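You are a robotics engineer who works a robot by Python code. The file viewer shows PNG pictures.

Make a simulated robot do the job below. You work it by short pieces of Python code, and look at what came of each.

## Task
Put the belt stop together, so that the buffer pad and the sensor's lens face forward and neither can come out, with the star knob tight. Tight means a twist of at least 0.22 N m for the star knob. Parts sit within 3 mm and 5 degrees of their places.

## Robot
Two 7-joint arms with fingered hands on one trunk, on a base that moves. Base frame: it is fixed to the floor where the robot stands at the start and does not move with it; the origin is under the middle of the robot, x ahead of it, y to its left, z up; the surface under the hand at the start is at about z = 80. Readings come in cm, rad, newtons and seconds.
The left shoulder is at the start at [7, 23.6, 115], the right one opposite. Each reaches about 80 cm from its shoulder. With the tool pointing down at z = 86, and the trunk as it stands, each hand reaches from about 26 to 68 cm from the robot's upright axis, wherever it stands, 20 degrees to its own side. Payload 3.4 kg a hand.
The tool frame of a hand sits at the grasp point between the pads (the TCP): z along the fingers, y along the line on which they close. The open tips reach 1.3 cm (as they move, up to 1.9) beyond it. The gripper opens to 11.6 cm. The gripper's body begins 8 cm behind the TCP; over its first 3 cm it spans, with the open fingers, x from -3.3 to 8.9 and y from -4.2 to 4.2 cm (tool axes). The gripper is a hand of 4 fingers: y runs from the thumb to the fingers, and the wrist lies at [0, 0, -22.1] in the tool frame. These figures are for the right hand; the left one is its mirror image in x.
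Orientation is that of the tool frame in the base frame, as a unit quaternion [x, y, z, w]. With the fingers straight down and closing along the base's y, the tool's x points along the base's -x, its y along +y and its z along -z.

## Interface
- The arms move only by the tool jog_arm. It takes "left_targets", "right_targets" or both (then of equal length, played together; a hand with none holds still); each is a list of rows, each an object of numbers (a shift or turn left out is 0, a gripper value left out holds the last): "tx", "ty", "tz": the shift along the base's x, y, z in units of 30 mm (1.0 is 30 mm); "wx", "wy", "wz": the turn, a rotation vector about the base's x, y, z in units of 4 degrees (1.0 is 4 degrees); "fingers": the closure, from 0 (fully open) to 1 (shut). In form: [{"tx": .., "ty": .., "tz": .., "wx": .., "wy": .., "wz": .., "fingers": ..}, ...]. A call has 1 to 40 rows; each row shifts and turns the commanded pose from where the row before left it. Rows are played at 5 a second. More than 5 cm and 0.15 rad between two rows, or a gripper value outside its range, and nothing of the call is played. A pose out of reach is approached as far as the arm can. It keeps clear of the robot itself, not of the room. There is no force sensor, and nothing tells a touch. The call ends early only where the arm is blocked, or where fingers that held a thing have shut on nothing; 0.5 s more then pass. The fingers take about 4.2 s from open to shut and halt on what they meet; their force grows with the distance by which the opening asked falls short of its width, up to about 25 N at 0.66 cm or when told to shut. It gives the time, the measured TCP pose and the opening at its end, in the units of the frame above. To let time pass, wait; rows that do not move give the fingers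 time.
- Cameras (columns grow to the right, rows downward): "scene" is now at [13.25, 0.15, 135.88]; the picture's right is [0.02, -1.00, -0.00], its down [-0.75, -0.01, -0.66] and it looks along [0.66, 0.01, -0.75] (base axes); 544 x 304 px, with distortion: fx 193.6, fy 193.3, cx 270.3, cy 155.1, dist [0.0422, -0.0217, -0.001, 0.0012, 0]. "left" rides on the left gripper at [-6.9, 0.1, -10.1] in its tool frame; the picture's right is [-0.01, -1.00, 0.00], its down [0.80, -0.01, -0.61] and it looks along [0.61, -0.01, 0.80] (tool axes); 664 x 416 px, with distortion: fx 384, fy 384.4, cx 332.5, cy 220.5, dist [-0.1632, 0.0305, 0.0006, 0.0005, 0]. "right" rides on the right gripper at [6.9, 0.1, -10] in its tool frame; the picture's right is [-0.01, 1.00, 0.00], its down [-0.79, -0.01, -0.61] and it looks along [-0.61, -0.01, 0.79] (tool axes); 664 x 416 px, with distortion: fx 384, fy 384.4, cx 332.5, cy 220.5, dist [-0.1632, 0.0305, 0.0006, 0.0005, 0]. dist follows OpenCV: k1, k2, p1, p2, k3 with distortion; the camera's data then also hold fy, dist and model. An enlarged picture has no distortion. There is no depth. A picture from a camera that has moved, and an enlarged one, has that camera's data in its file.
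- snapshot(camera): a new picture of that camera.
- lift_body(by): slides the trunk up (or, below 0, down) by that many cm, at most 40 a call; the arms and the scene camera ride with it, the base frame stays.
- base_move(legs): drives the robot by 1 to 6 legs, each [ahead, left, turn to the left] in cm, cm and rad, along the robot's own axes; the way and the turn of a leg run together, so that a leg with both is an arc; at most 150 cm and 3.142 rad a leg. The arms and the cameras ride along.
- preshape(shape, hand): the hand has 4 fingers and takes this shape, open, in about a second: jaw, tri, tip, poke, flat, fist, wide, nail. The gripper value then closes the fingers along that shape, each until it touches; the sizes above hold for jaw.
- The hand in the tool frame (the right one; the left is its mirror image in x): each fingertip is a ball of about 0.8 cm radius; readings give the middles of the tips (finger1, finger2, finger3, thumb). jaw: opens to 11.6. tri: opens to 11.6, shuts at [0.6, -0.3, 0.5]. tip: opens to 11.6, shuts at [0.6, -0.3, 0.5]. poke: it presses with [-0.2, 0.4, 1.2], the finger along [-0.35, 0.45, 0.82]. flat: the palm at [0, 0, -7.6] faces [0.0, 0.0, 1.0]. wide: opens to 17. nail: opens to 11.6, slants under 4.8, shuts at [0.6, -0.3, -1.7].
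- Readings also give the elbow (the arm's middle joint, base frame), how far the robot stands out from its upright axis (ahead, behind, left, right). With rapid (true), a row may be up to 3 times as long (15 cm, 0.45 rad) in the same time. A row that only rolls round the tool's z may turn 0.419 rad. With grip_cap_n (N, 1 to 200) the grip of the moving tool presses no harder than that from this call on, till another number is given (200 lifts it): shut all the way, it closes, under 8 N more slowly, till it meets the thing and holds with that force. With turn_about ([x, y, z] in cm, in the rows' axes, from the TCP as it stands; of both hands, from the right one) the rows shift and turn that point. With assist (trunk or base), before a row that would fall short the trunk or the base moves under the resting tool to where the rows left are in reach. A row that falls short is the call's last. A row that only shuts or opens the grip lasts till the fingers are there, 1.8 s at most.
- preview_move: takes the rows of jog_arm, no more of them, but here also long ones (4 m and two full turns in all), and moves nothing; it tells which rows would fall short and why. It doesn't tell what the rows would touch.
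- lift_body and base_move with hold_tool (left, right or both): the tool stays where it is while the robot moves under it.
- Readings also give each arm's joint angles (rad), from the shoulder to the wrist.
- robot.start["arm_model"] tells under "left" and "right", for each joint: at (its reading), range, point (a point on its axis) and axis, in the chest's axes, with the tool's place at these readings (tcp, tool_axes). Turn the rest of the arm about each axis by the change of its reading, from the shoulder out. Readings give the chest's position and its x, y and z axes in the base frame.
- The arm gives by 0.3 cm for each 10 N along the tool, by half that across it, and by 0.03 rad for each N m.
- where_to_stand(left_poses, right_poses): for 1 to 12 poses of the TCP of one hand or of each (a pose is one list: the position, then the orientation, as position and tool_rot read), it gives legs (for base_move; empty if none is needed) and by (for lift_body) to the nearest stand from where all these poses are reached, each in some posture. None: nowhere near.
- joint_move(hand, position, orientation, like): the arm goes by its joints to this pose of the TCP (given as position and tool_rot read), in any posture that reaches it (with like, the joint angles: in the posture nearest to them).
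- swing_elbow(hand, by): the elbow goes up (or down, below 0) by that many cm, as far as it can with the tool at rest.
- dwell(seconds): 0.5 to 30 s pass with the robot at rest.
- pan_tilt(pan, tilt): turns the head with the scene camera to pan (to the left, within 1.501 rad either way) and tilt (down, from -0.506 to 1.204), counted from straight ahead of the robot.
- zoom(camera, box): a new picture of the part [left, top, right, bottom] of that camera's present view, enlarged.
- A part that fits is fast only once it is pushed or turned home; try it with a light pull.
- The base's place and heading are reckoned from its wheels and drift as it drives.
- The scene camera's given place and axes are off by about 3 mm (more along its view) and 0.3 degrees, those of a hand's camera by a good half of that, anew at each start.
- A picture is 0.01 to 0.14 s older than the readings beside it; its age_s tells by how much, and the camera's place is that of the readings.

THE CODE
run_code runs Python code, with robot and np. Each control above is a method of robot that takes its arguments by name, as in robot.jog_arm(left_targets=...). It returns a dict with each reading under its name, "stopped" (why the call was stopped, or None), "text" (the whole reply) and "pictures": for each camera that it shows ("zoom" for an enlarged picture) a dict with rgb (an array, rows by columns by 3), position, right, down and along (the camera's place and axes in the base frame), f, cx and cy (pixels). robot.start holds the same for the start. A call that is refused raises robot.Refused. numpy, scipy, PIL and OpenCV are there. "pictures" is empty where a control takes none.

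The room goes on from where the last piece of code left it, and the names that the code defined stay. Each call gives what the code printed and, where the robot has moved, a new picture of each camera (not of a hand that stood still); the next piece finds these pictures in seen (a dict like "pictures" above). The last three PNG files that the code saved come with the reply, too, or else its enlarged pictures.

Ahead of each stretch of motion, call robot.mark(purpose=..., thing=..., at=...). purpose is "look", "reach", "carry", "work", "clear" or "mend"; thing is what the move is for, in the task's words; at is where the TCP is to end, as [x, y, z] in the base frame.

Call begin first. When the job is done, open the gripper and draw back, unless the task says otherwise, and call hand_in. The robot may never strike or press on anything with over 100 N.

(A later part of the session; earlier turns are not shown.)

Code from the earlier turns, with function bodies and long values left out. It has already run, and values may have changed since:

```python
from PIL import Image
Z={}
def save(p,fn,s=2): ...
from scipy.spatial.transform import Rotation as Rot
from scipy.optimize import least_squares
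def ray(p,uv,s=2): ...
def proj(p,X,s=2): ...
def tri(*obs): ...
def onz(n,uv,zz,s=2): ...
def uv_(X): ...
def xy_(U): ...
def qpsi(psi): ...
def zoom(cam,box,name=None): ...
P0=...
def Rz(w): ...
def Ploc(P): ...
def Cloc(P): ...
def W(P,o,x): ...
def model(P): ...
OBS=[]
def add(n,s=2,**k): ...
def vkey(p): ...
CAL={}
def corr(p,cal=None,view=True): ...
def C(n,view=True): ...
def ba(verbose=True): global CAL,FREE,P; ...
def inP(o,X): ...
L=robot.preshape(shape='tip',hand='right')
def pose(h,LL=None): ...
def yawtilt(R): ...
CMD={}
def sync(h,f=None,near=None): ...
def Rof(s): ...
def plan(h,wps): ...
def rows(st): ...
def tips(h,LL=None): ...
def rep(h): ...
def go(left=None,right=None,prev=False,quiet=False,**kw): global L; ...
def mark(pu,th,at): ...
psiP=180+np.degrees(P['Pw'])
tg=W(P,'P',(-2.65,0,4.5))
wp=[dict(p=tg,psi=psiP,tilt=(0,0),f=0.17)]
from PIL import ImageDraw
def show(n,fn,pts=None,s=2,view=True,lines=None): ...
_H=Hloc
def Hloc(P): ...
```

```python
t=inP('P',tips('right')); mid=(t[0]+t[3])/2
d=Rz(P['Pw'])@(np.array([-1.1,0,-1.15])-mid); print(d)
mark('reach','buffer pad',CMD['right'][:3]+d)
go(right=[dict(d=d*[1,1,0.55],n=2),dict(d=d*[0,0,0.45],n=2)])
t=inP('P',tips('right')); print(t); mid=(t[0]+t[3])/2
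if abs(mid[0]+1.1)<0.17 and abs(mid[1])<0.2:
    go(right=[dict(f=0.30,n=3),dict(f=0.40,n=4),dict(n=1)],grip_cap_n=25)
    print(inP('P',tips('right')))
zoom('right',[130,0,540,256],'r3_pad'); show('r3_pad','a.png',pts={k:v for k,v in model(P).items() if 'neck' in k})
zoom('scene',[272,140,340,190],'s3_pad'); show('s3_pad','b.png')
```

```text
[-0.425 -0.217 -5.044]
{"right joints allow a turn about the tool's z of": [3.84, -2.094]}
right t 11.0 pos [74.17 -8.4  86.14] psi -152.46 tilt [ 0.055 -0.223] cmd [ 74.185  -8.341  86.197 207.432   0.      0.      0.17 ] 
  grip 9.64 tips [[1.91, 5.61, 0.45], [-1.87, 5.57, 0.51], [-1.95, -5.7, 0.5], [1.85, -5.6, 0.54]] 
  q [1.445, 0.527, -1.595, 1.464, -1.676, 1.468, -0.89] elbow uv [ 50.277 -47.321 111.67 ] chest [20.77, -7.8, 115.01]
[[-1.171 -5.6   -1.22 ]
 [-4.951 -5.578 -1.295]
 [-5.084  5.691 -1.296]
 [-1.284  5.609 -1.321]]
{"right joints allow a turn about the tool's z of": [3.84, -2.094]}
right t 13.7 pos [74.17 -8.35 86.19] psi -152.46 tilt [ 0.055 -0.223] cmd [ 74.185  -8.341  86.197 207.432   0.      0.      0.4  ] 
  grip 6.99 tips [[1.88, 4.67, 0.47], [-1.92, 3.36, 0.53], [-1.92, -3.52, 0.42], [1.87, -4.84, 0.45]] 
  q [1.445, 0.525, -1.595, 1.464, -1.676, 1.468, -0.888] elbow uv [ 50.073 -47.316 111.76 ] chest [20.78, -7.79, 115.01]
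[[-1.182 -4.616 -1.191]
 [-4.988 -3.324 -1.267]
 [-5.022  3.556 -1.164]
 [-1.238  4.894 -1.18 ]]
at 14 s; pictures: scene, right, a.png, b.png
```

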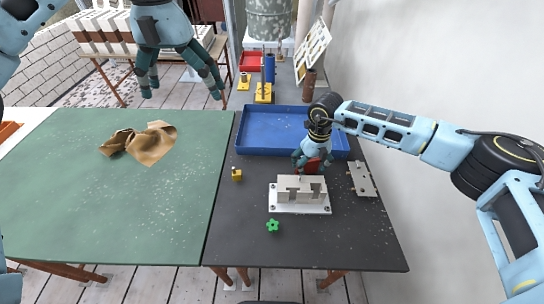

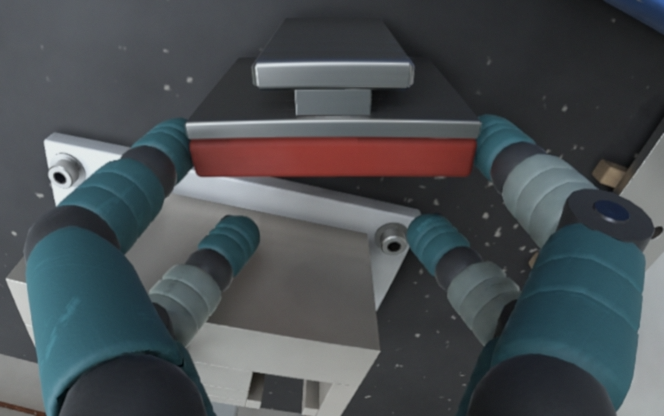

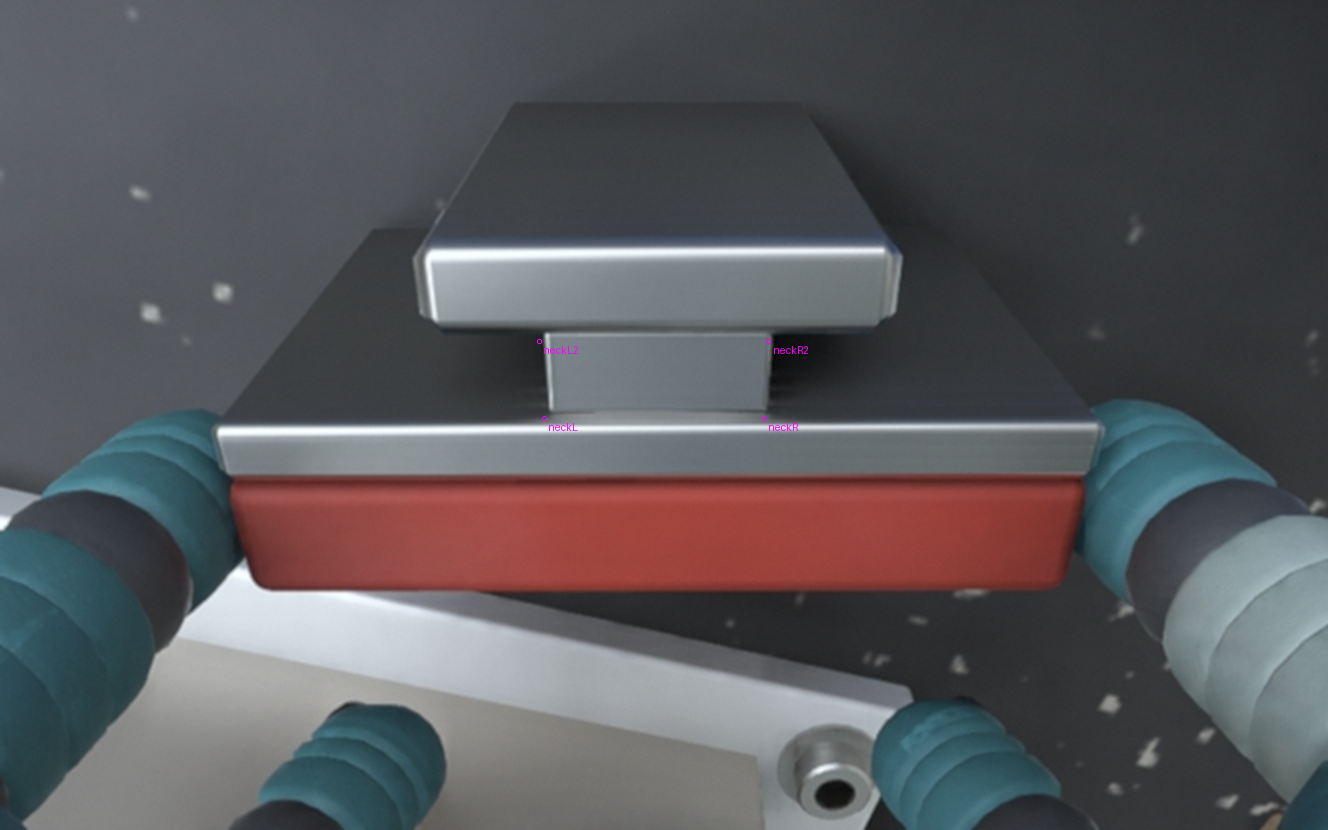

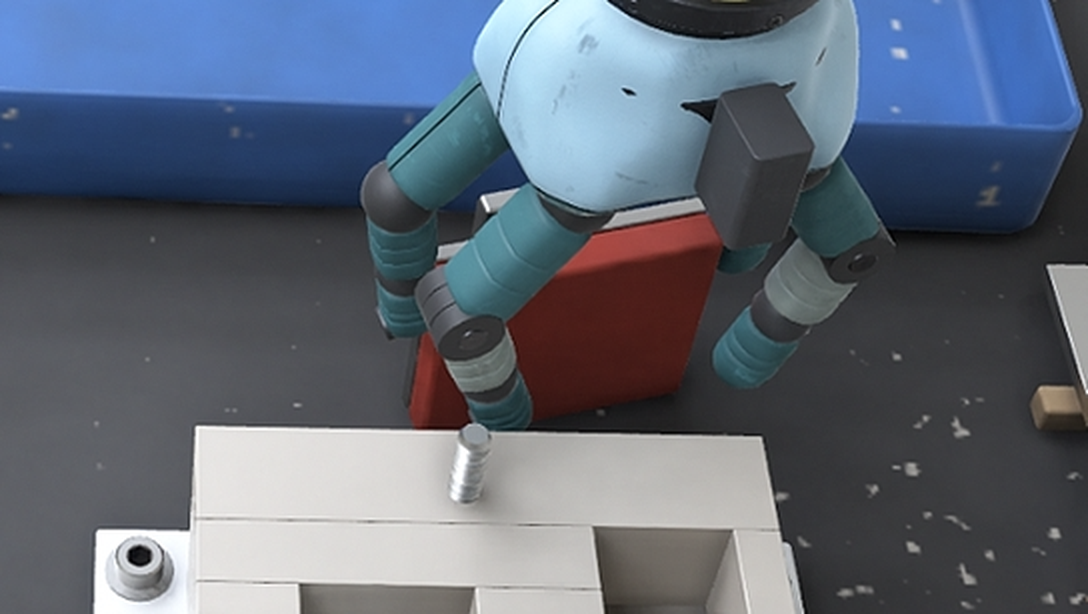

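```python
mark('carry','buffer pad',W(P,'H',(-3.15,P['sc'],-0.9)))
go(right=[dict(d=(0,0,1.5),n=2)])
zoom('right',[130,0,540,256],'r4_pad'); show('r4_pad','a.png')
```

```text
{"right joints allow a turn about the tool's z of": [3.84, -2.094]}
right t 14.7 pos [74.13 -8.4  87.84] psi -152.46 tilt [ 0.193 -0.307] cmd [ 74.185  -8.341  87.697 207.432   0.      0.      0.4  ] 
  grip 6.81 tips [[1.92, 4.66, 0.54], [-1.92, 3.36, 0.53], [-1.92, -3.52, 0.42], [1.89, -4.66, 0.43]] 
  q [1.468, 0.534, -1.581, 1.48, -1.658, 1.496, -0.885] elbow uv [ 49.976 -47.52  112.46 ] chest [20.77, -7.8, 115.01]
at 15 s; pictures: scene, right, a.png
```

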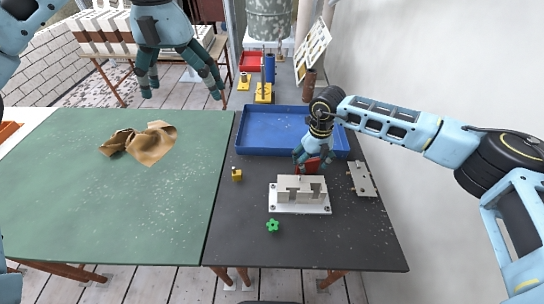

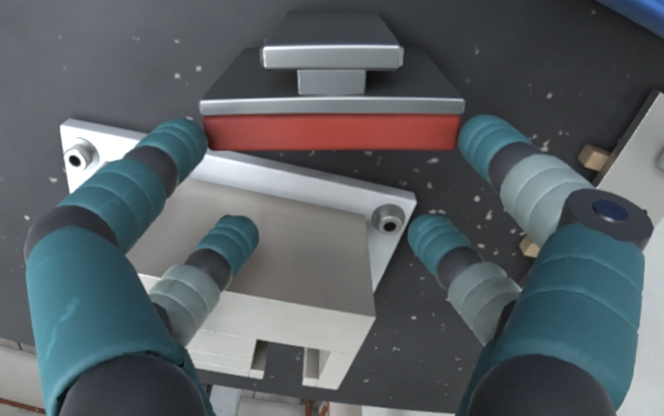

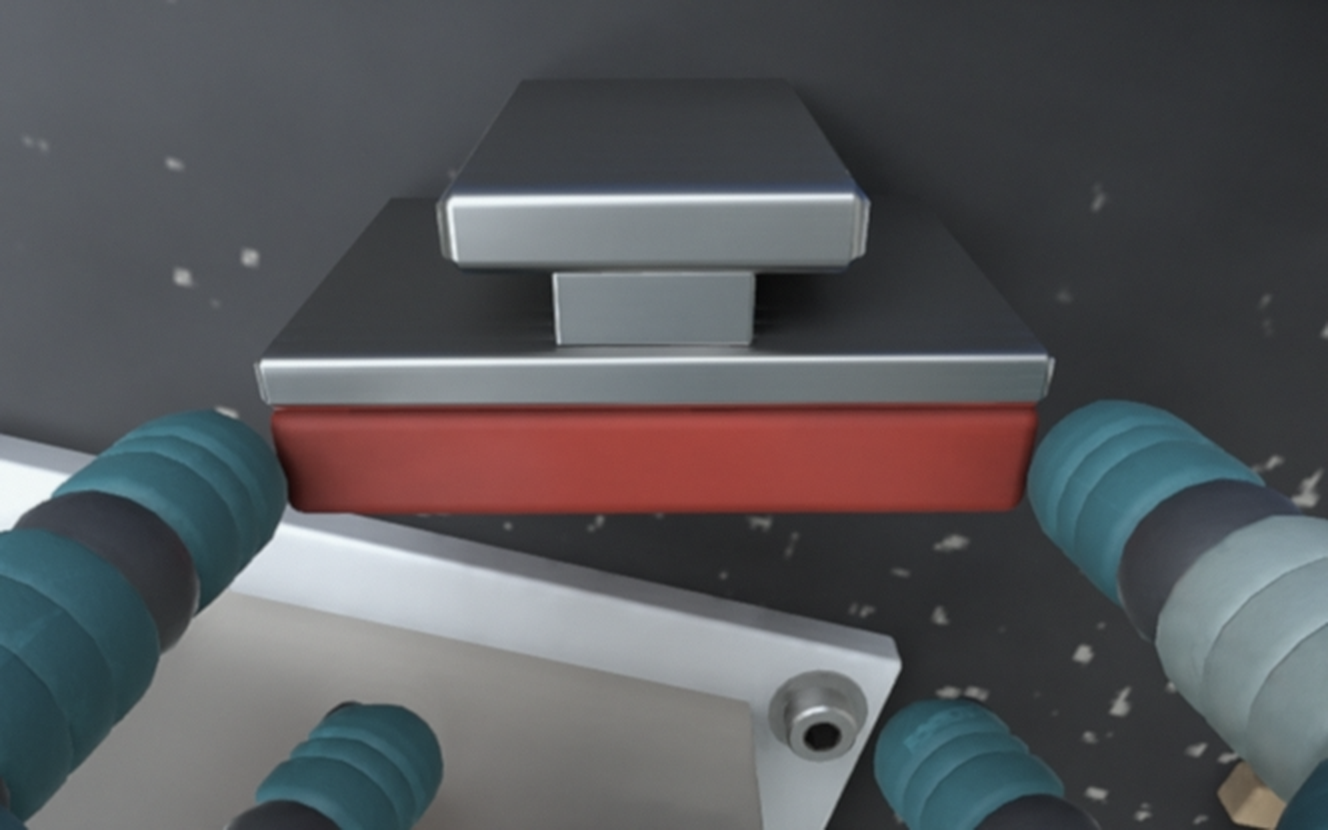

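```python
d=Rz(P['Pw'])@np.array([0.1,0,-1.55])
mark('mend','buffer pad',CMD['right'][:3]+d)
go(right=[dict(f=0.2),dict(n=1)])
ft=np.array(L['right_fingertips'])
if ft[0,1]>5.1 and ft[3,1]<-5.1:
    go(right=[dict(d=d,n=2),dict(f=0.6)],grip_cap_n=22)
    print(inP('P',tips('right')))
zoom('right',[130,0,540,256],'r4_pad'); show('r4_pad','a.png',pts={k:v for k,v in model(P).items() if 'neck' in k})
```

```text
{"right joints allow a turn about the tool's z of": [3.84, -2.094]}
right t 15.6 pos [74.12 -8.4  87.84] psi -152.46 tilt [ 0.055 -0.223] cmd [ 74.185  -8.341  87.697 207.432   0.      0.      0.2  ] 
  grip 9.42 tips [[1.93, 5.52, 0.56], [-1.92, 5.41, 0.45], [-1.83, -5.48, 0.49], [1.84, -5.47, 0.53]] 
  q [1.47, 0.534, -1.581, 1.478, -1.658, 1.496, -0.885] elbow uv [ 49.976 -47.52  112.46 ] chest [20.77, -7.8, 115.01]
{"right joints allow a turn about the tool's z of": [3.84, -2.094]}
right t 18.0 pos [74.32 -8.51 86.02] psi -152.46 tilt [ 0.055 -0.223] cmd [ 74.273  -8.296  86.147 207.432   0.      0.      0.6  ] 
  grip 5.42 tips [[1.95, 4.64, 0.47], [-1.93, 0.63, -0.18], [-1.81, -0.75, -0.22], [1.9, -4.27, 0.4]] 
  q [1.443, 0.527, -1.595, 1.464, -1.677, 1.468, -0.89] elbow uv [ 50.146 -47.445 111.67 ] chest [20.78, -7.79, 115.01]
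[[-1.053 -4.797 -1.361]
 [-4.954 -0.805 -0.73 ]
 [-4.841  0.576 -0.691]
 [-1.145  4.113 -1.3  ]]
at 18 s; pictures: scene, right, a.png
```

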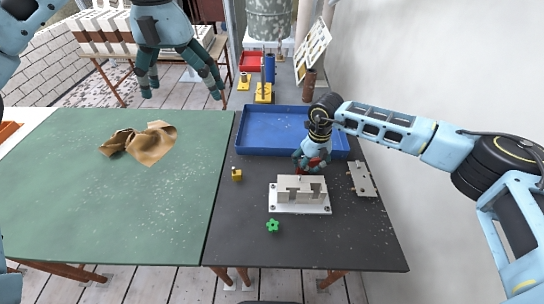

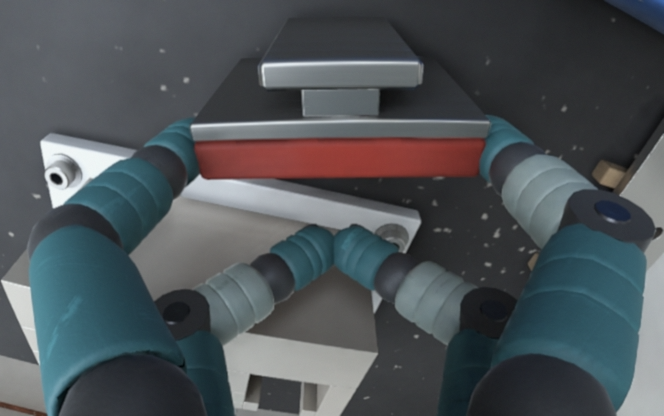

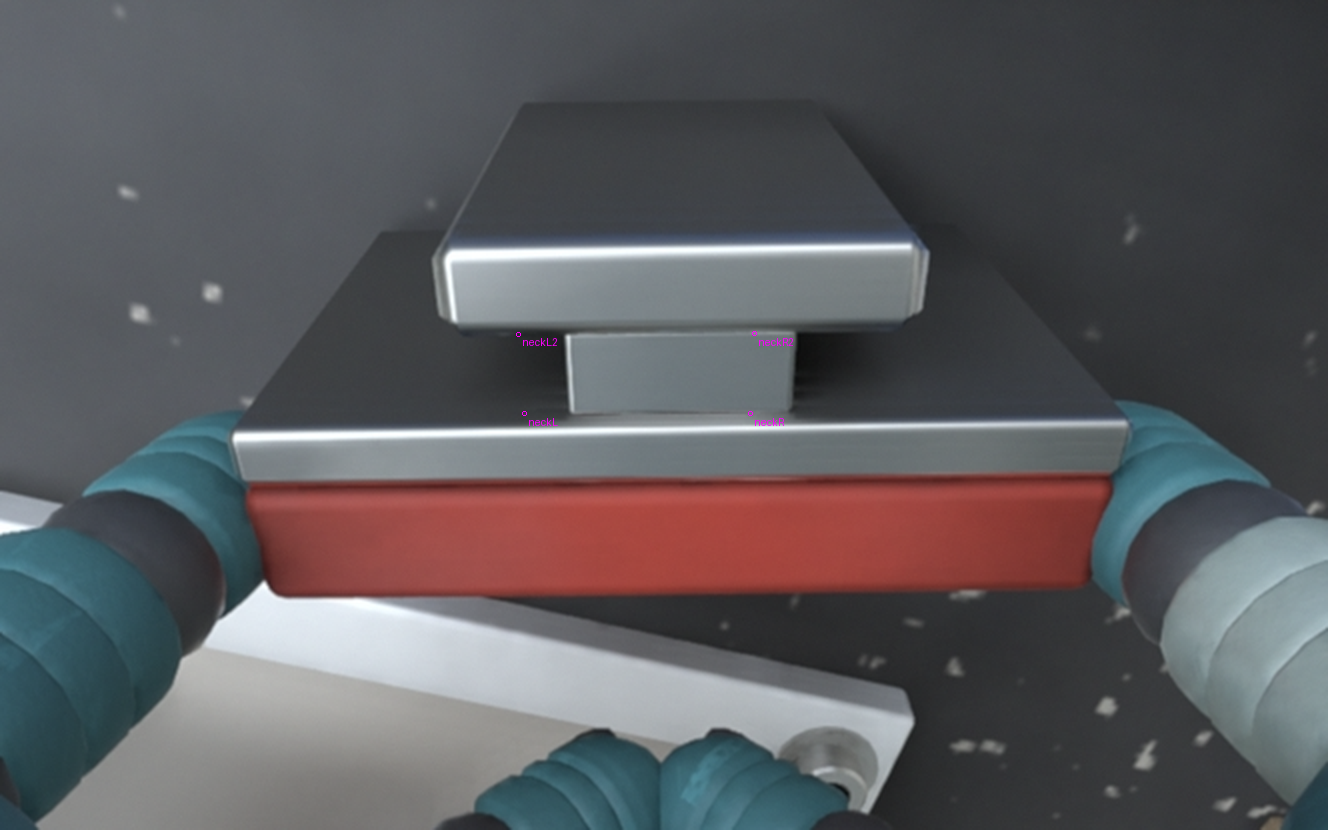

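```python
def redbox(p):
    im=p['rgb'].astype(int); m=(im[...,0]>im[...,1]*1.6)&(im[...,0]>100)
    ys,xs=np.nonzero(m); return np.array([xs.mean(),ys.mean(),len(xs)])
b0=redbox(Z['r4_pad'])
p0,R0=pose('right')
padT=R0.inv().apply(W(P,'P',(0.01,-0.38,-6.65))-p0); print('pad bottom in tool',padT)
psiH=180+np.degrees(P['Hw'])
tg=W(P,'H',(-0.02,P['sc'],0.9))-qpsi(psiH).apply(padT); print(tg)
mark('carry','buffer pad',tg-[0,0,7.75])
go(right=[dict(d=(0,0,2),n=2)])
b1=redbox(zoom('right',[130,0,540,256],'r5_pad')); print(b0,b1)
if np.abs(b1-b0)[:2].max()<5:
    c=CMD['right'][:3]; top=98.0; h=tg-c; h[2]=0
    def at(k,z): return np.r_[(c+k*h)[:2],z]
    ps=CMD['right'][3]
    wp=[dict(p=at(0.03,94),v=2.2),dict(p=at(0.2,97),psi=ps+(psiH-ps)*.25,v=2.2),dict(p=at(0.5,top),psi=ps+(psiH-ps)*.6,v=2.2),dict(p=at(0.85,top),psi=psiH,v=2.2),dict(p=at(0.98,97.2),v=2.2),dict(p=tg,v=1)]
    if go(right=wp,prev=True): go(right=wp)
    print(redbox(zoom('right',[130,0,540,256],'r5_pad')))
show('r5_pad','a.png',pts={k:v for k,v in model(P).items() if k in Hloc(P)})
zoom('scene',[255,150,345,218],'s5'); show('s5','b.png')
```

```text
pad bottom in tool [3.013 0.223 5.759]
[59.3   -4.938 94.782]
{"right joints allow a turn about the tool's z of": [3.84, -2.094]}
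right t 18.8 pos [74.29 -8.36 88.09] psi -152.46 tilt [ 0.055 -0.223] cmd [ 74.273  -8.296  88.147 207.432   0.      0.      0.6  ] 
  grip 5.38 tips [[1.95, 4.64, 0.47], [-1.93, 0.63, -0.18], [-1.85, -0.63, -0.22], [1.9, -4.27, 0.4]] 
  q [1.473, 0.534, -1.576, 1.475, -1.655, 1.504, -0.888] elbow uv [ 49.848 -47.265 112.56 ] chest [20.81, -7.8, 115.01]
[  339.146   267.508 22992.   ] [  340.108   265.788 22800.   ]
15 rows every row is in reach
right fingertips at the last pose, as now bent (base frame): [[62.1, -9.1, 94.3], [57.5, -6.0, 95.0], [57.2, -4.9, 95.0], [60.2, -0.4, 94.4]]
{"right joints allow a turn about the tool's z of": [3.142, -2.793]}
right t 22.3 pos [59.19 -5.1  94.95] psi -167.48 tilt [-0.367  0.19 ] cmd [ 59.3    -4.938  94.782 192.444   0.      0.      0.6  ] 
  grip 5.38 tips [[1.95, 4.64, 0.47], [-1.93, 0.63, -0.18], [-1.85, -0.63, -0.22], [1.9, -4.27, 0.4]] 
  q [1.566, 0.545, -1.497, 2.004, -1.545, 1.639, -0.11] elbow uv [ 49.835 -47.734 115.32 ] chest [20.77, -7.79, 115.01]
[  338.184   266.416 22382.   ]
at 22 s; pictures: scene, right, a.png, b.png
```

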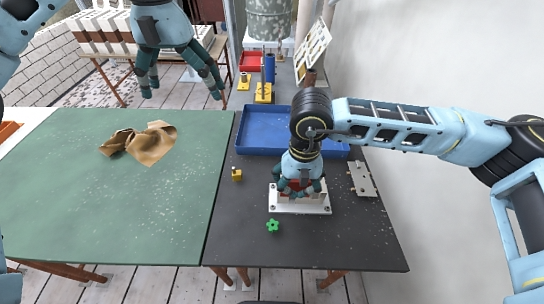

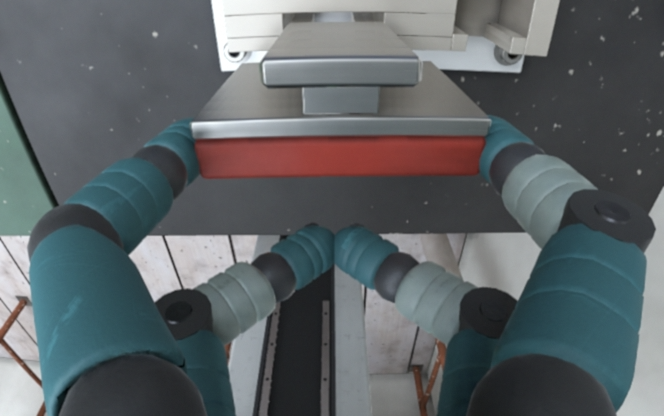

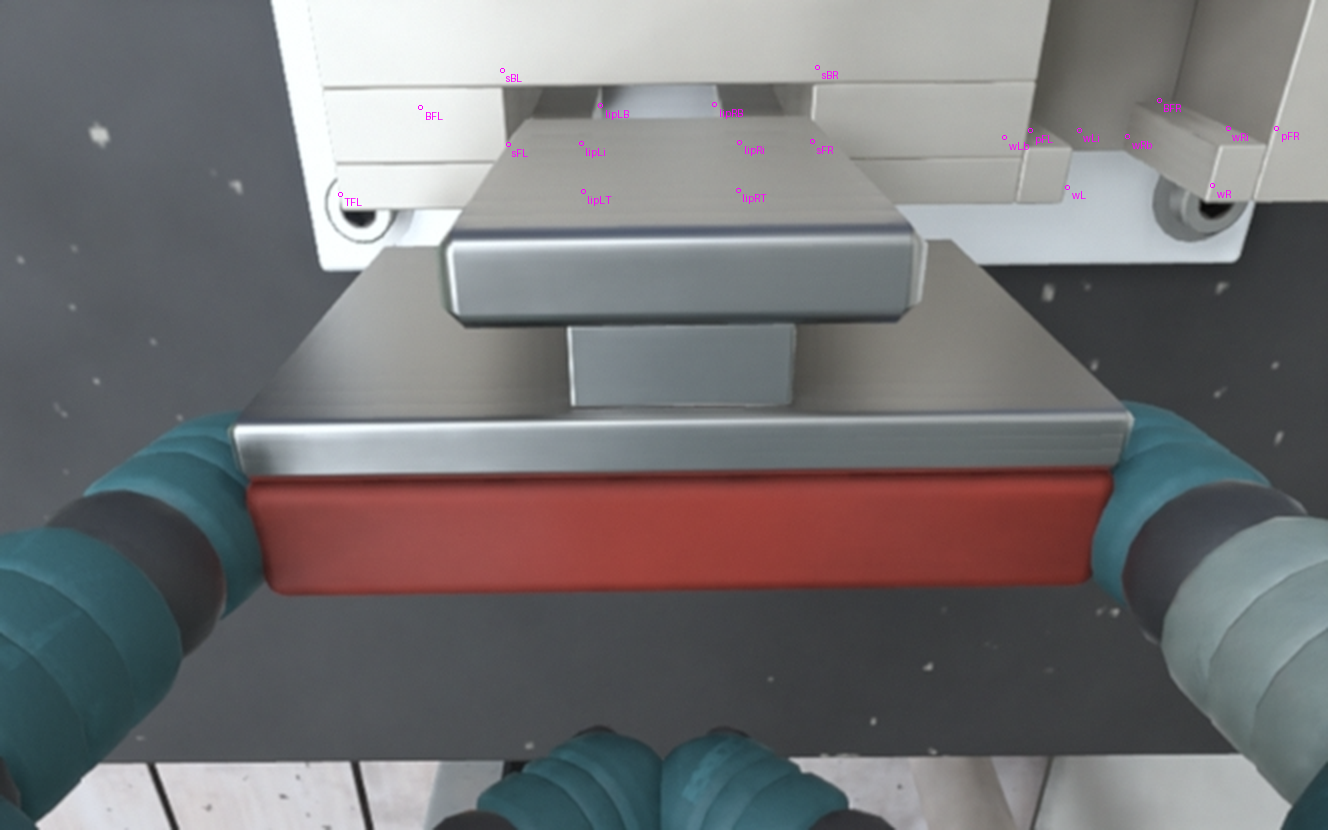

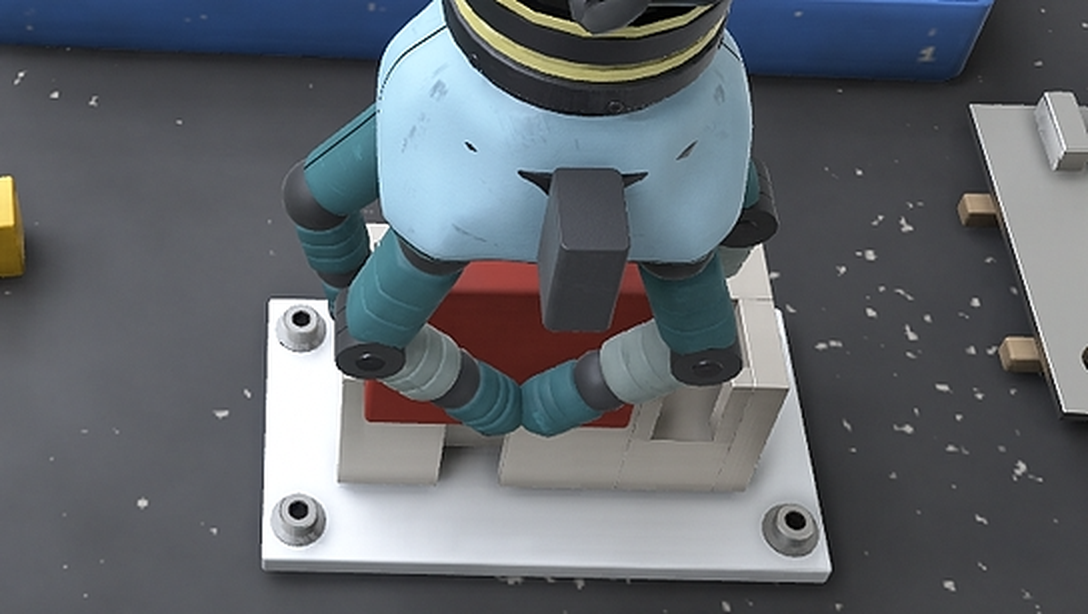

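```python
zoom('right',[220,0,470,130],'r5b'); show('r5b','a.png')
zoom('scene',[272,175,332,210],'s5b'); show('s5b','b.png')
zoom('right',[400,0,580,100],'r5c'); show('r5c','c.png')
```

```text
at 22 s; pictures: a.png, b.png, c.png
```

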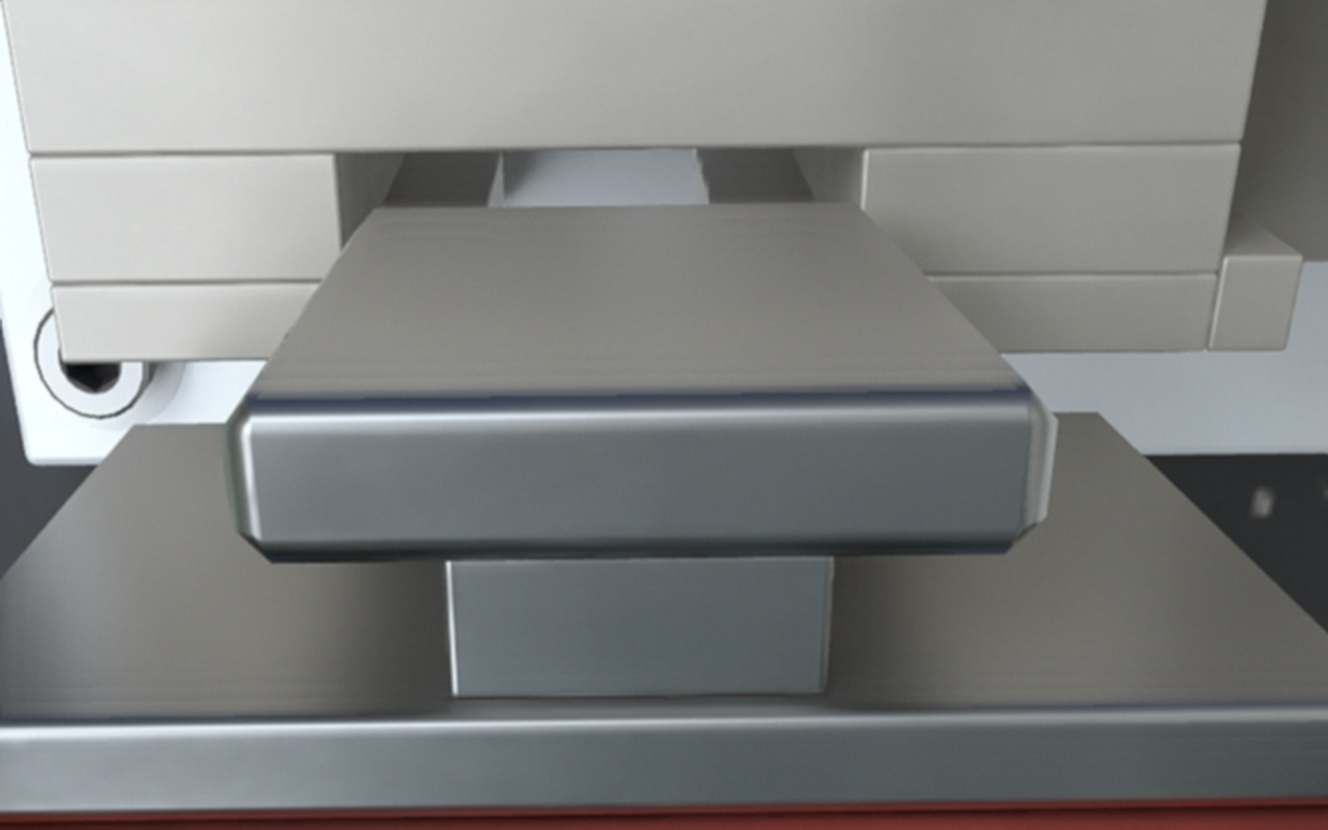

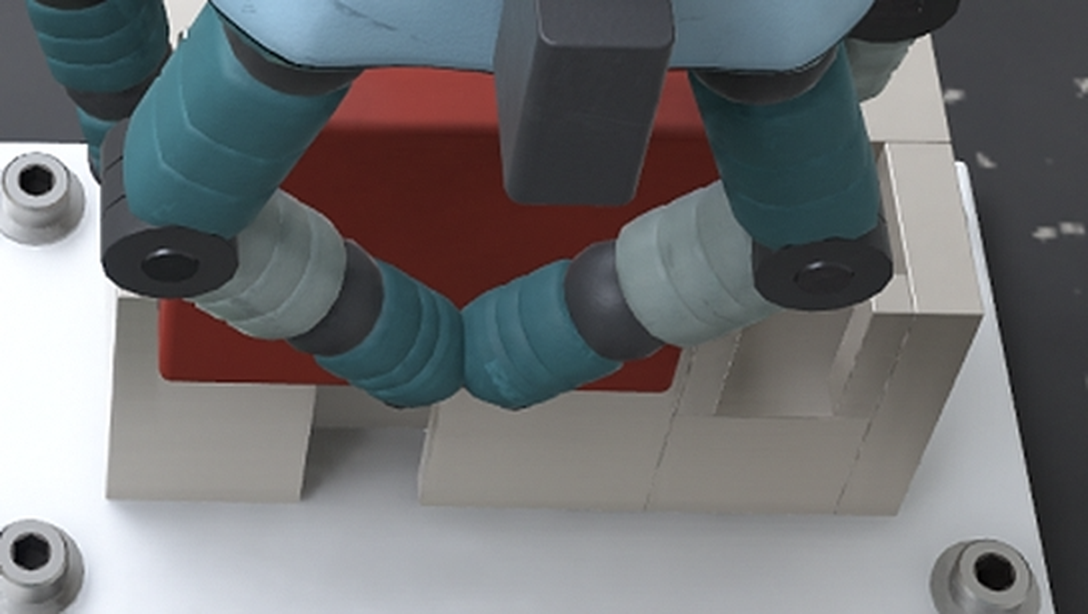

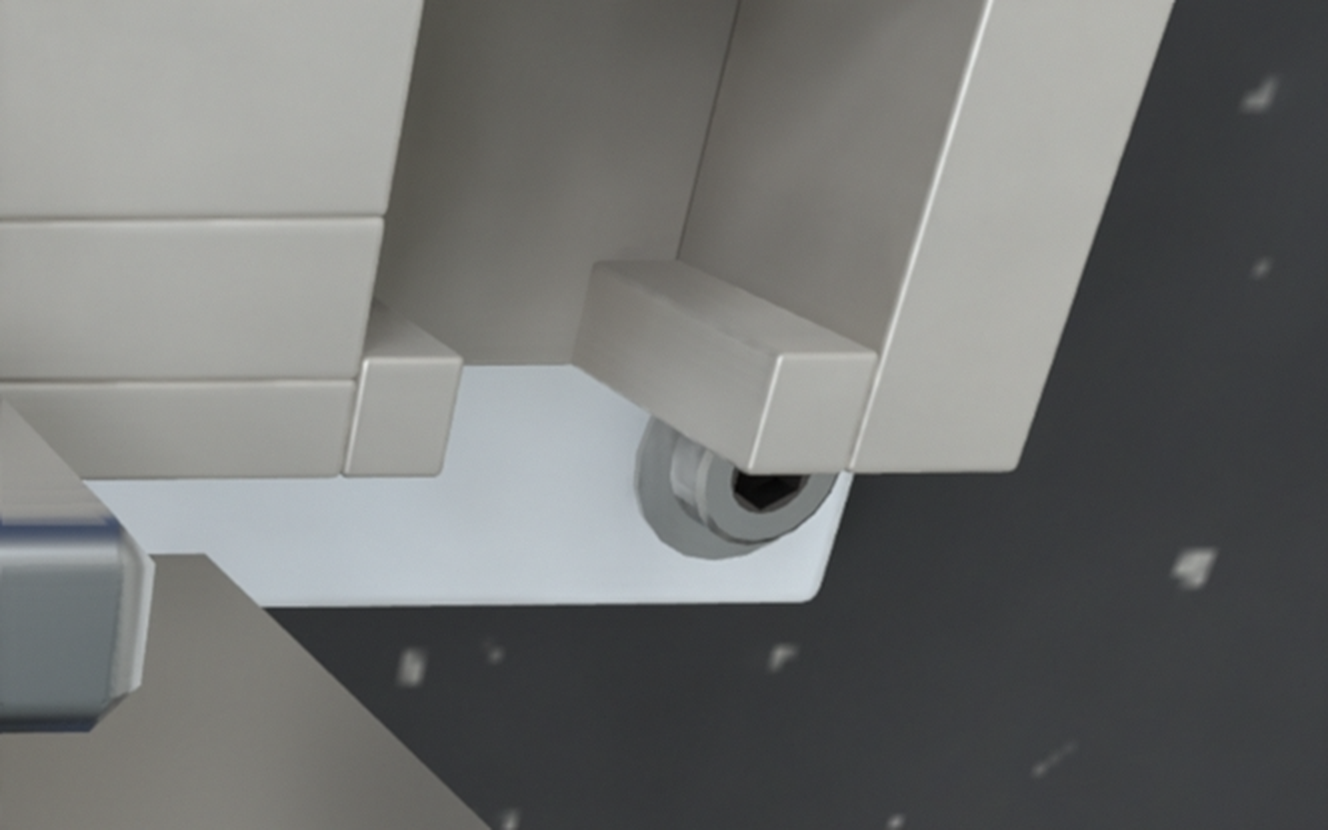

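```python
import inspect
VS=[.07]*3+[.002]*3
def ba(verbose=True):
    global P,FREE,CAL
    names=list(P0); m0=model(P0)
    fr={}
    for k in {o[1] for o in OBS}-set(m0):
        ob=[(o[0],o[2],o[3]) for o in OBS if o[1]==k]
        if len({vkey(Z[o[0]]) for o in ob})>1: fr[k]=FREE[k] if k in FREE else tri(*ob)[0]
    obs=[o for o in OBS if o[1] in m0 or o[1] in fr]
    views=sorted({vkey(Z[o[0]]) for o in obs})
    blocks=[('scene',[.3,.3,.45,.005,.005,.005]),('left',[.17,.17,.25,.003,.003,.003]),('right',[.17,.17,.25,.003,.003,.003]),('odo',[1,1,.02])]+[(v,VS) for v in views]
    sig=np.concatenate([b[1] for b in blocks])
    x0=np.concatenate([[P.get(k,P0[k]) for k in names],np.ravel(list(fr.values())),np.concatenate([CAL.get(k,np.zeros(len(s))) for k,s in blocks])/sig])
    byim={}
    for o in obs: byim.setdefault((o[0],o[3]),[]).append(o)
    def un(x):
        P=dict(zip(names,x)); i=len(names); F={}
        for k in fr: F[k]=x[i:i+3]; i+=3
        cal={}; e=x[i:]*sig; j=0
        for k,s in blocks: cal[k]=e[j:j+len(s)]; j+=len(s)
        return P,F,cal
    def res(x):
        P,F,cal=un(x); M=model(P); M.update(F); r=[]
        for (n,s),ol in byim.items():
            r.append(((proj(corr(Z[n],cal),np.array([M[o[1]] for o in ol]),s)-np.array([o[2] for o in ol]))/s/max(0.6,Z[n]['f']/2000)).ravel())
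        r.append(x[-len(sig):]); return np.concatenate(r)
    so=least_squares(res,x0,loss='soft_l1',f_scale=2,x_scale='jac',max_nfev=25)
    P,FREE,CAL=un(so.x)
    r=so.fun[:-len(sig)].reshape(-1,2); ol=[o for l in byim.values() for o in l]
    print('rms',np.sqrt((r**2).mean()),[(o[0],o[1],e.round(1)) for o,e in zip(ol,r) if np.abs(e).max()>2.5])
    if verbose:
        print({k:round(float(v),3) for k,v in P.items()})
        for k,v in CAL.items(): print(k if isinstance(k,str) else (k[0],np.array(k[1:])),v[:3],v[3:]*1000)
add('r5b',sBL=(333,153),sBR=(866,149),TFL=(63,363),wL=(1287,350),wLi=(1302,255),pFL=(1223,255))
add('r5c',wL=(441,477),wLi=(462,356),wR=(748,473),wRi=(779,353),pFR=(877,351),TFR=(1018,470),wRb=(572,364),boltFR=(769,484))
add('s5b',TFR=(981,315),BFL=(106,498),BFR=(896,515),lipLB=(300,501),lipRB=(419,505),boltBL=(36,180),boltFL=(30,552),boltFR=(994,573),pBR=(884,143),wR=(872,313))
ba()
PM={k:inP('P',onz(C('r2_pad'),uv,P['Pz']-6.57)) for k,uv in dict(TbL=(455,122),TbR=(853,121),plL=(260,297),plR=(1050,295)).items()}
PM.update({k:np.array(v) for k,v in Ploc(P).items()}); PM.update(rbL=np.array([-1.78,3.9,-6.6]),rbR=np.array([-1.78,-3.9,-6.6]))
print(PM)
def fitpose(M,obs,x0,o='H'):
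    def res(x):
        R=Rot.from_rotvec(x[3:],degrees=True)
        return np.concatenate([(proj(C(n),W(P,o,x[:3]+R.apply(M[k])))[0]-uv)/2/max(0.6,Z[n]['f']/2000) for n,k,uv in obs])
    so=least_squares(res,np.array(x0,float),loss='soft_l1'); print('fit',so.x,'sd',np.sqrt(np.diag(np.linalg.pinv(so.jac.T@so.jac))),'\n res',so.fun.round(1)); return so.x
x=fitpose(PM,[('r5b','TbL',(373,209)),('r5b','TbR',(860,202)),('r5b','plL',(131,425)),('r5b','plR',(1099,412)),('r5b','neckL',(451,698)),('r5b','neckR',(827,692)),('r5b','neckL2',(443,561)),('r5b','neckR2',(834,556)),('s5b','rbL',(159,380)),('s5b','rbR',(670,393))],[0,9.4,7.6,0,0,0])
print('bottom',x[:3]+Rot.from_rotvec(x[3:],degrees=True).apply([0,0,-6.65]))
```

```text
rms 0.6498856311112899 [('s_house', 'TFL', array([1.1, 2.9])), ('r5c', 'pFR', array([2.5, 0.8]))]
{'Hx': 64.251, 'Hy': -13.701, 'Hz': 88.003, 'Hw': 0.218, 'HD': 5.953, 'HL': 13.897, 'HH': 6.876, 'lip': 0.602, 'sl': 1.491, 'pd': 3.231, 'p0': 1.122, 'p1': 4.437, 'w0': 1.762, 'w1': 3.785, 'sc': 9.441, 'sn': 1.075, 'sw': 2.071, 'sa': 4.163, 'sb': 7.445, 'sh': 2.4, 'ph': 3.46, 'Px': 76.887, 'Py': -6.961, 'Pz': 86.789, 'Pw': 0.476, 'nw': 0.965, 'nd': 0.677, 'Cx': 69.655, 'Cy': -24.263, 'Cz': 81.565, 'Cw': -1.355, 'CD': 5.945, 'CL': 13.946, 'ba': 1.995, 'bb': 2.099, 'ca': 4.16, 'cb': 7.503, 'plip': 0.71}
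scene [-0.026 -0.072 -0.253] [ 1.569 -1.458 -1.786]
left [ 0.052  0.066 -0.159] [-1.825 -3.574 -0.445]
right [-0.03  -0.093  0.243] [-0.649  0.591 -0.733]
odo [ 0.389 -0.183  0.002] []
('left', array([ 69.96,  21.25, 126.12])) [ 0.    -0.009  0.016] [ 1.026  1.064 -0.687]
('right', array([ 47.05, -21.56, 118.62])) [0.018 0.001 0.017] [-1.133 -0.839 -0.716]
('right', array([ 65.92,  -3.6 , 104.99])) [ 0.068  0.001 -0.001] [ 0.64  -0.65  -0.118]
('right', array([ 71.24, -18.78, 118.6 ])) [-0.016  0.004  0.018] [0.523 0.384 0.03 ]
('right', array([ 80.75,  -4.96, 101.52])) [-0.068 -0.002 -0.063] [-1.151 -0.026  1.265]
('scene', array([ 13.25,   0.15, 135.88])) [-0.016 -0.002 -0.01 ] [ 0.081 -0.069  0.392]
('scene', array([ 33.4 ,  -4.88, 135.91])) [ 0.003 -0.001  0.017] [ 0.07  -0.356  0.281]
('scene', array([ 33.41,  -4.89, 135.88])) [-0.006  0.005  0.008] [-0.011  0.021 -0.25 ]
('scene', array([ 33.53,  -4.92, 135.87])) [ 0.017  0.002 -0.008] [-0.105  0.14  -0.057]
{'TbL': array([ 1.442,  1.863, -6.57 ]), 'TbR': array([ 1.446, -1.857, -6.57 ]), 'plL': array([-0.058,  3.868, -6.57 ]), 'plR': array([-0.051, -3.881, -6.57 ]), 'neckR': array([ 0.   , -0.965,  0.   ]), 'neckL': array([0.   , 0.965, 0.   ]), 'neckR2': array([ 0.677, -0.965,  0.   ]), 'neckL2': array([0.677, 0.965, 0.   ]), 'rbL': array([-1.78,  3.9 , -6.6 ]), 'rbR': array([-1.78, -3.9 , -6.6 ])}
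fit [0.07  9.292 7.403 0.37  2.434 0.027] sd [0.007 0.003 0.018 0.054 0.065 0.088] 
 res [-4.8  0.5  0.2  1.   0.3 -0.6  0.5 -0.5 -0.3 -1.4 -0.4 -0.4  0.2  0.6  0.7  0.7  1.8  0.2 -3.2 -0.4]
bottom [-0.213  9.335  0.759]
at 22 s; pictures: none, as the robot has not moved
```

```python
def corrected(h,pivot,rotH,shiftH):
    """waypoint that turns the tool by rotH (deg, housing axes) about pivot (world) and shifts it"""
    s=CMD[h]; Rw=Rot.from_rotvec(Rz(P['Hw'])@np.array(rotH,float),degrees=True)
    p=pivot+Rw.apply(s[:3]-pivot)+Rz(P['Hw'])@np.array(shiftH,float)
    psi,t=yawtilt(Rw*Rof(s)); psi+=360*round((s[3]-psi)/360)
    return dict(p=p,psi=psi,tilt=t)
w=corrected('right',W(P,'H',(-0.213,9.335,0.76)),(-0.37,-2.43,0),(0.2,0.12,-0.5)); w['n']=3
go(right=[w])
zoom('right',[220,0,470,130],'r6b'); show('r6b','a.png')
zoom('scene',[272,175,332,210],'s6b'); show('s6b','b.png')
```

```text
{"right joints allow a turn about the tool's z of": [2.967, -2.793]}
right t 23.2 pos [59.19 -4.73 94.28] psi -167.60 tilt [ 0.374 -2.38 ] cmd [ 59.214  -4.794  94.159 192.444   0.164  -2.453   0.6  ] 
  grip 5.38 tips [[1.95, 4.64, 0.47], [-1.93, 0.63, -0.18], [-1.85, -0.63, -0.22], [1.9, -4.27, 0.4]] 
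  q [1.562, 0.546, -1.515, 2.04, -1.6, 1.618, -0.077] elbow uv [ 50.021 -47.683 115.09 ] chest [20.77, -7.78, 115.01]
at 23 s; pictures: scene, right, a.png, b.png
```

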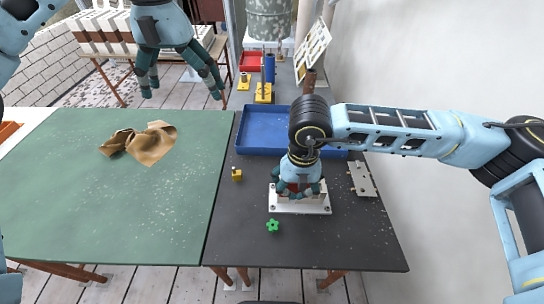

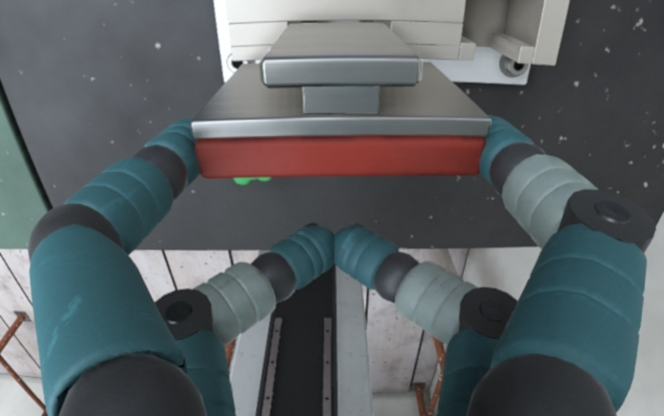

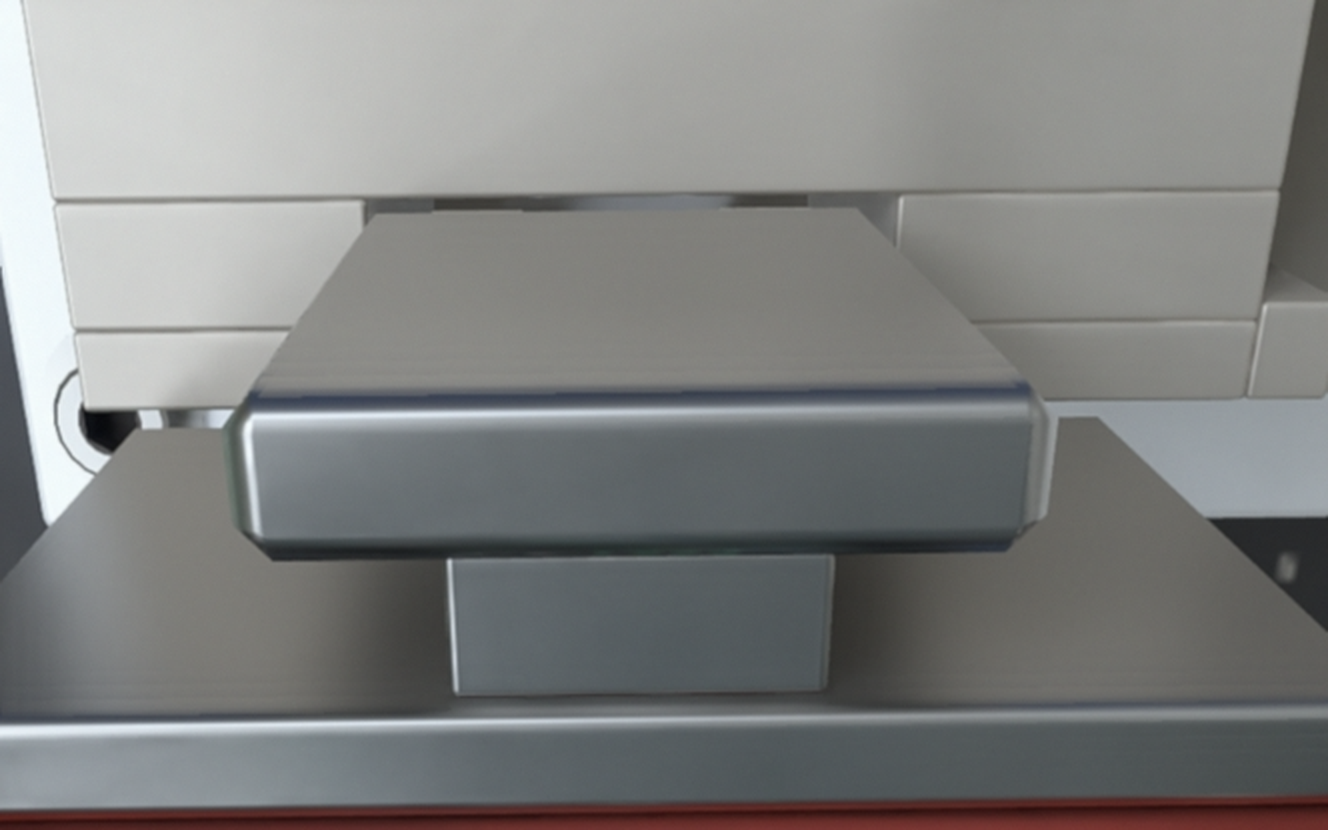

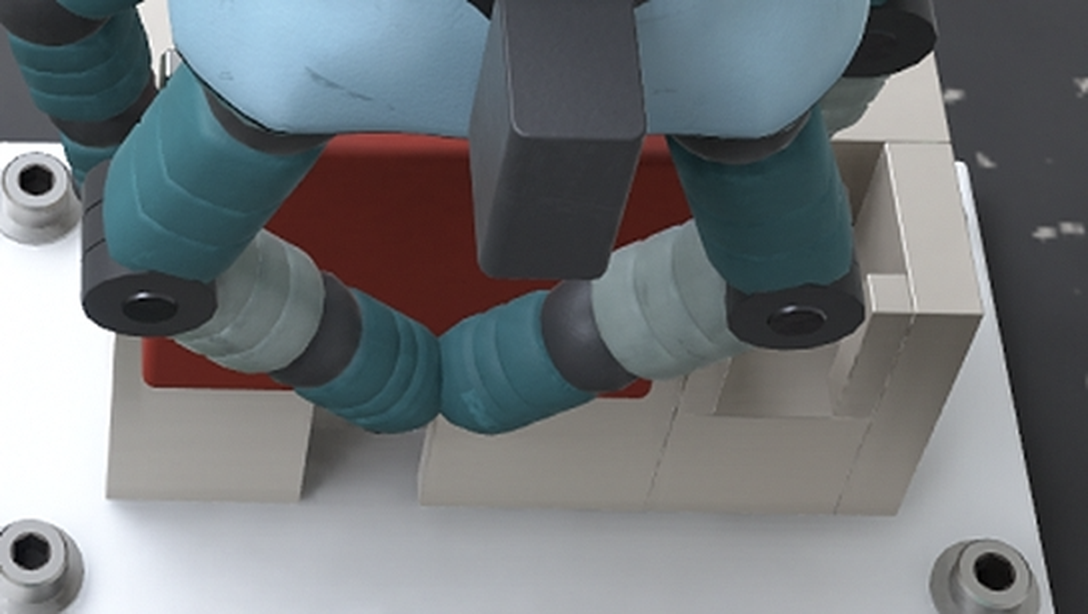

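```python
RH=lambda v: Rz(P['Hw'])@np.array(v,float)
go(right=[dict(d=RH((-0.03,-0.11,-0.08)),n=2),dict(d=(0,0,-1.2),n=4)])
zoom('right',[220,0,470,130],'r7b'); show('r7b','a.png')
```

```text
{"right joints allow a turn about the tool's z of": [3.142, -2.793]}
right t 24.8 pos [59.13 -5.02 92.93] psi -167.60 tilt [ 0.272 -2.506] cmd [ 59.209  -4.908  92.879 192.444   0.164  -2.453   0.6  ] 
  grip 5.38 tips [[1.95, 4.64, 0.47], [-1.93, 0.63, -0.18], [-1.85, -0.63, -0.22], [1.9, -4.27, 0.4]] 
  q [1.569, 0.55, -1.56, 2.042, -1.616, 1.578, -0.077] elbow uv [ 50.022 -47.95  115.1  ] chest [20.87, -7.74, 114.84]
at 25 s; pictures: scene, right, a.png
```

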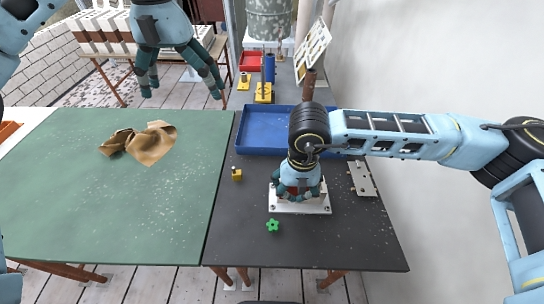

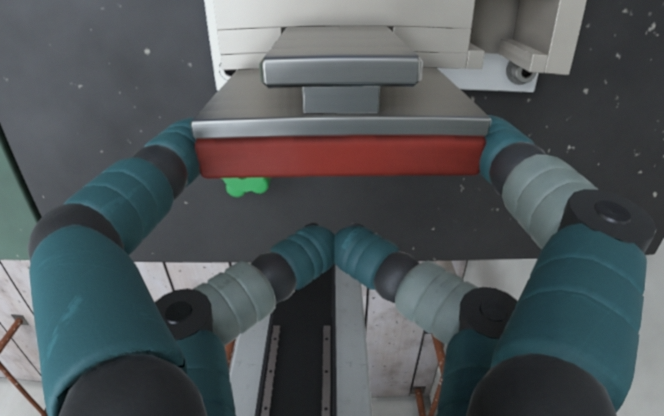

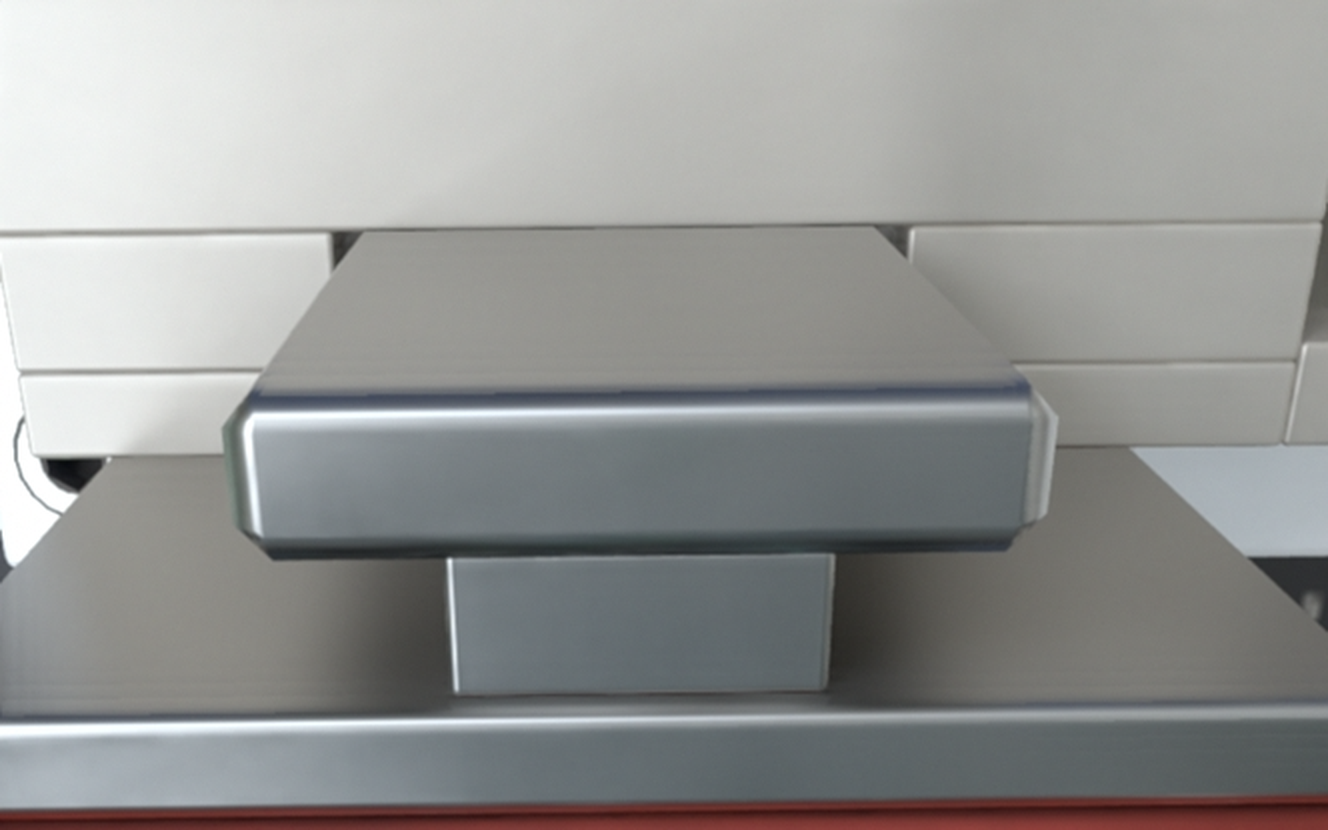

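```python
go(right=[dict(d=(0,0,-5.0),n=7),dict(d=(0,0,-0.95),n=3)])
zoom('right',[130,0,540,256],'r8'); show('r8','a.png',pts={k:v for k,v in model(P).items() if k in ('sBL','sBR','pBL','stud','mL','TFL')})
zoom('scene',[262,165,340,218],'s8'); show('s8','b.png')
```

```text
{"right joints allow a turn about the tool's z of": [3.142, -2.793]}
right t 27.1 pos [59.14 -4.91 87.04] psi -167.60 tilt [ 0.399 -2.608] cmd [ 59.209  -4.908  86.929 192.444   0.164  -2.453   0.6  ] 
  grip 5.38 tips [[1.95, 4.64, 0.47], [-1.93, 0.63, -0.18], [-1.85, -0.63, -0.22], [1.9, -4.27, 0.4]] 
  q [1.471, 0.543, -1.656, 2.025, -1.756, 1.485, -0.075] elbow uv [ 50.012 -47.722 112.2  ] chest [20.83, -7.76, 114.85]
at 27 s; pictures: scene, right, a.png, b.png
```

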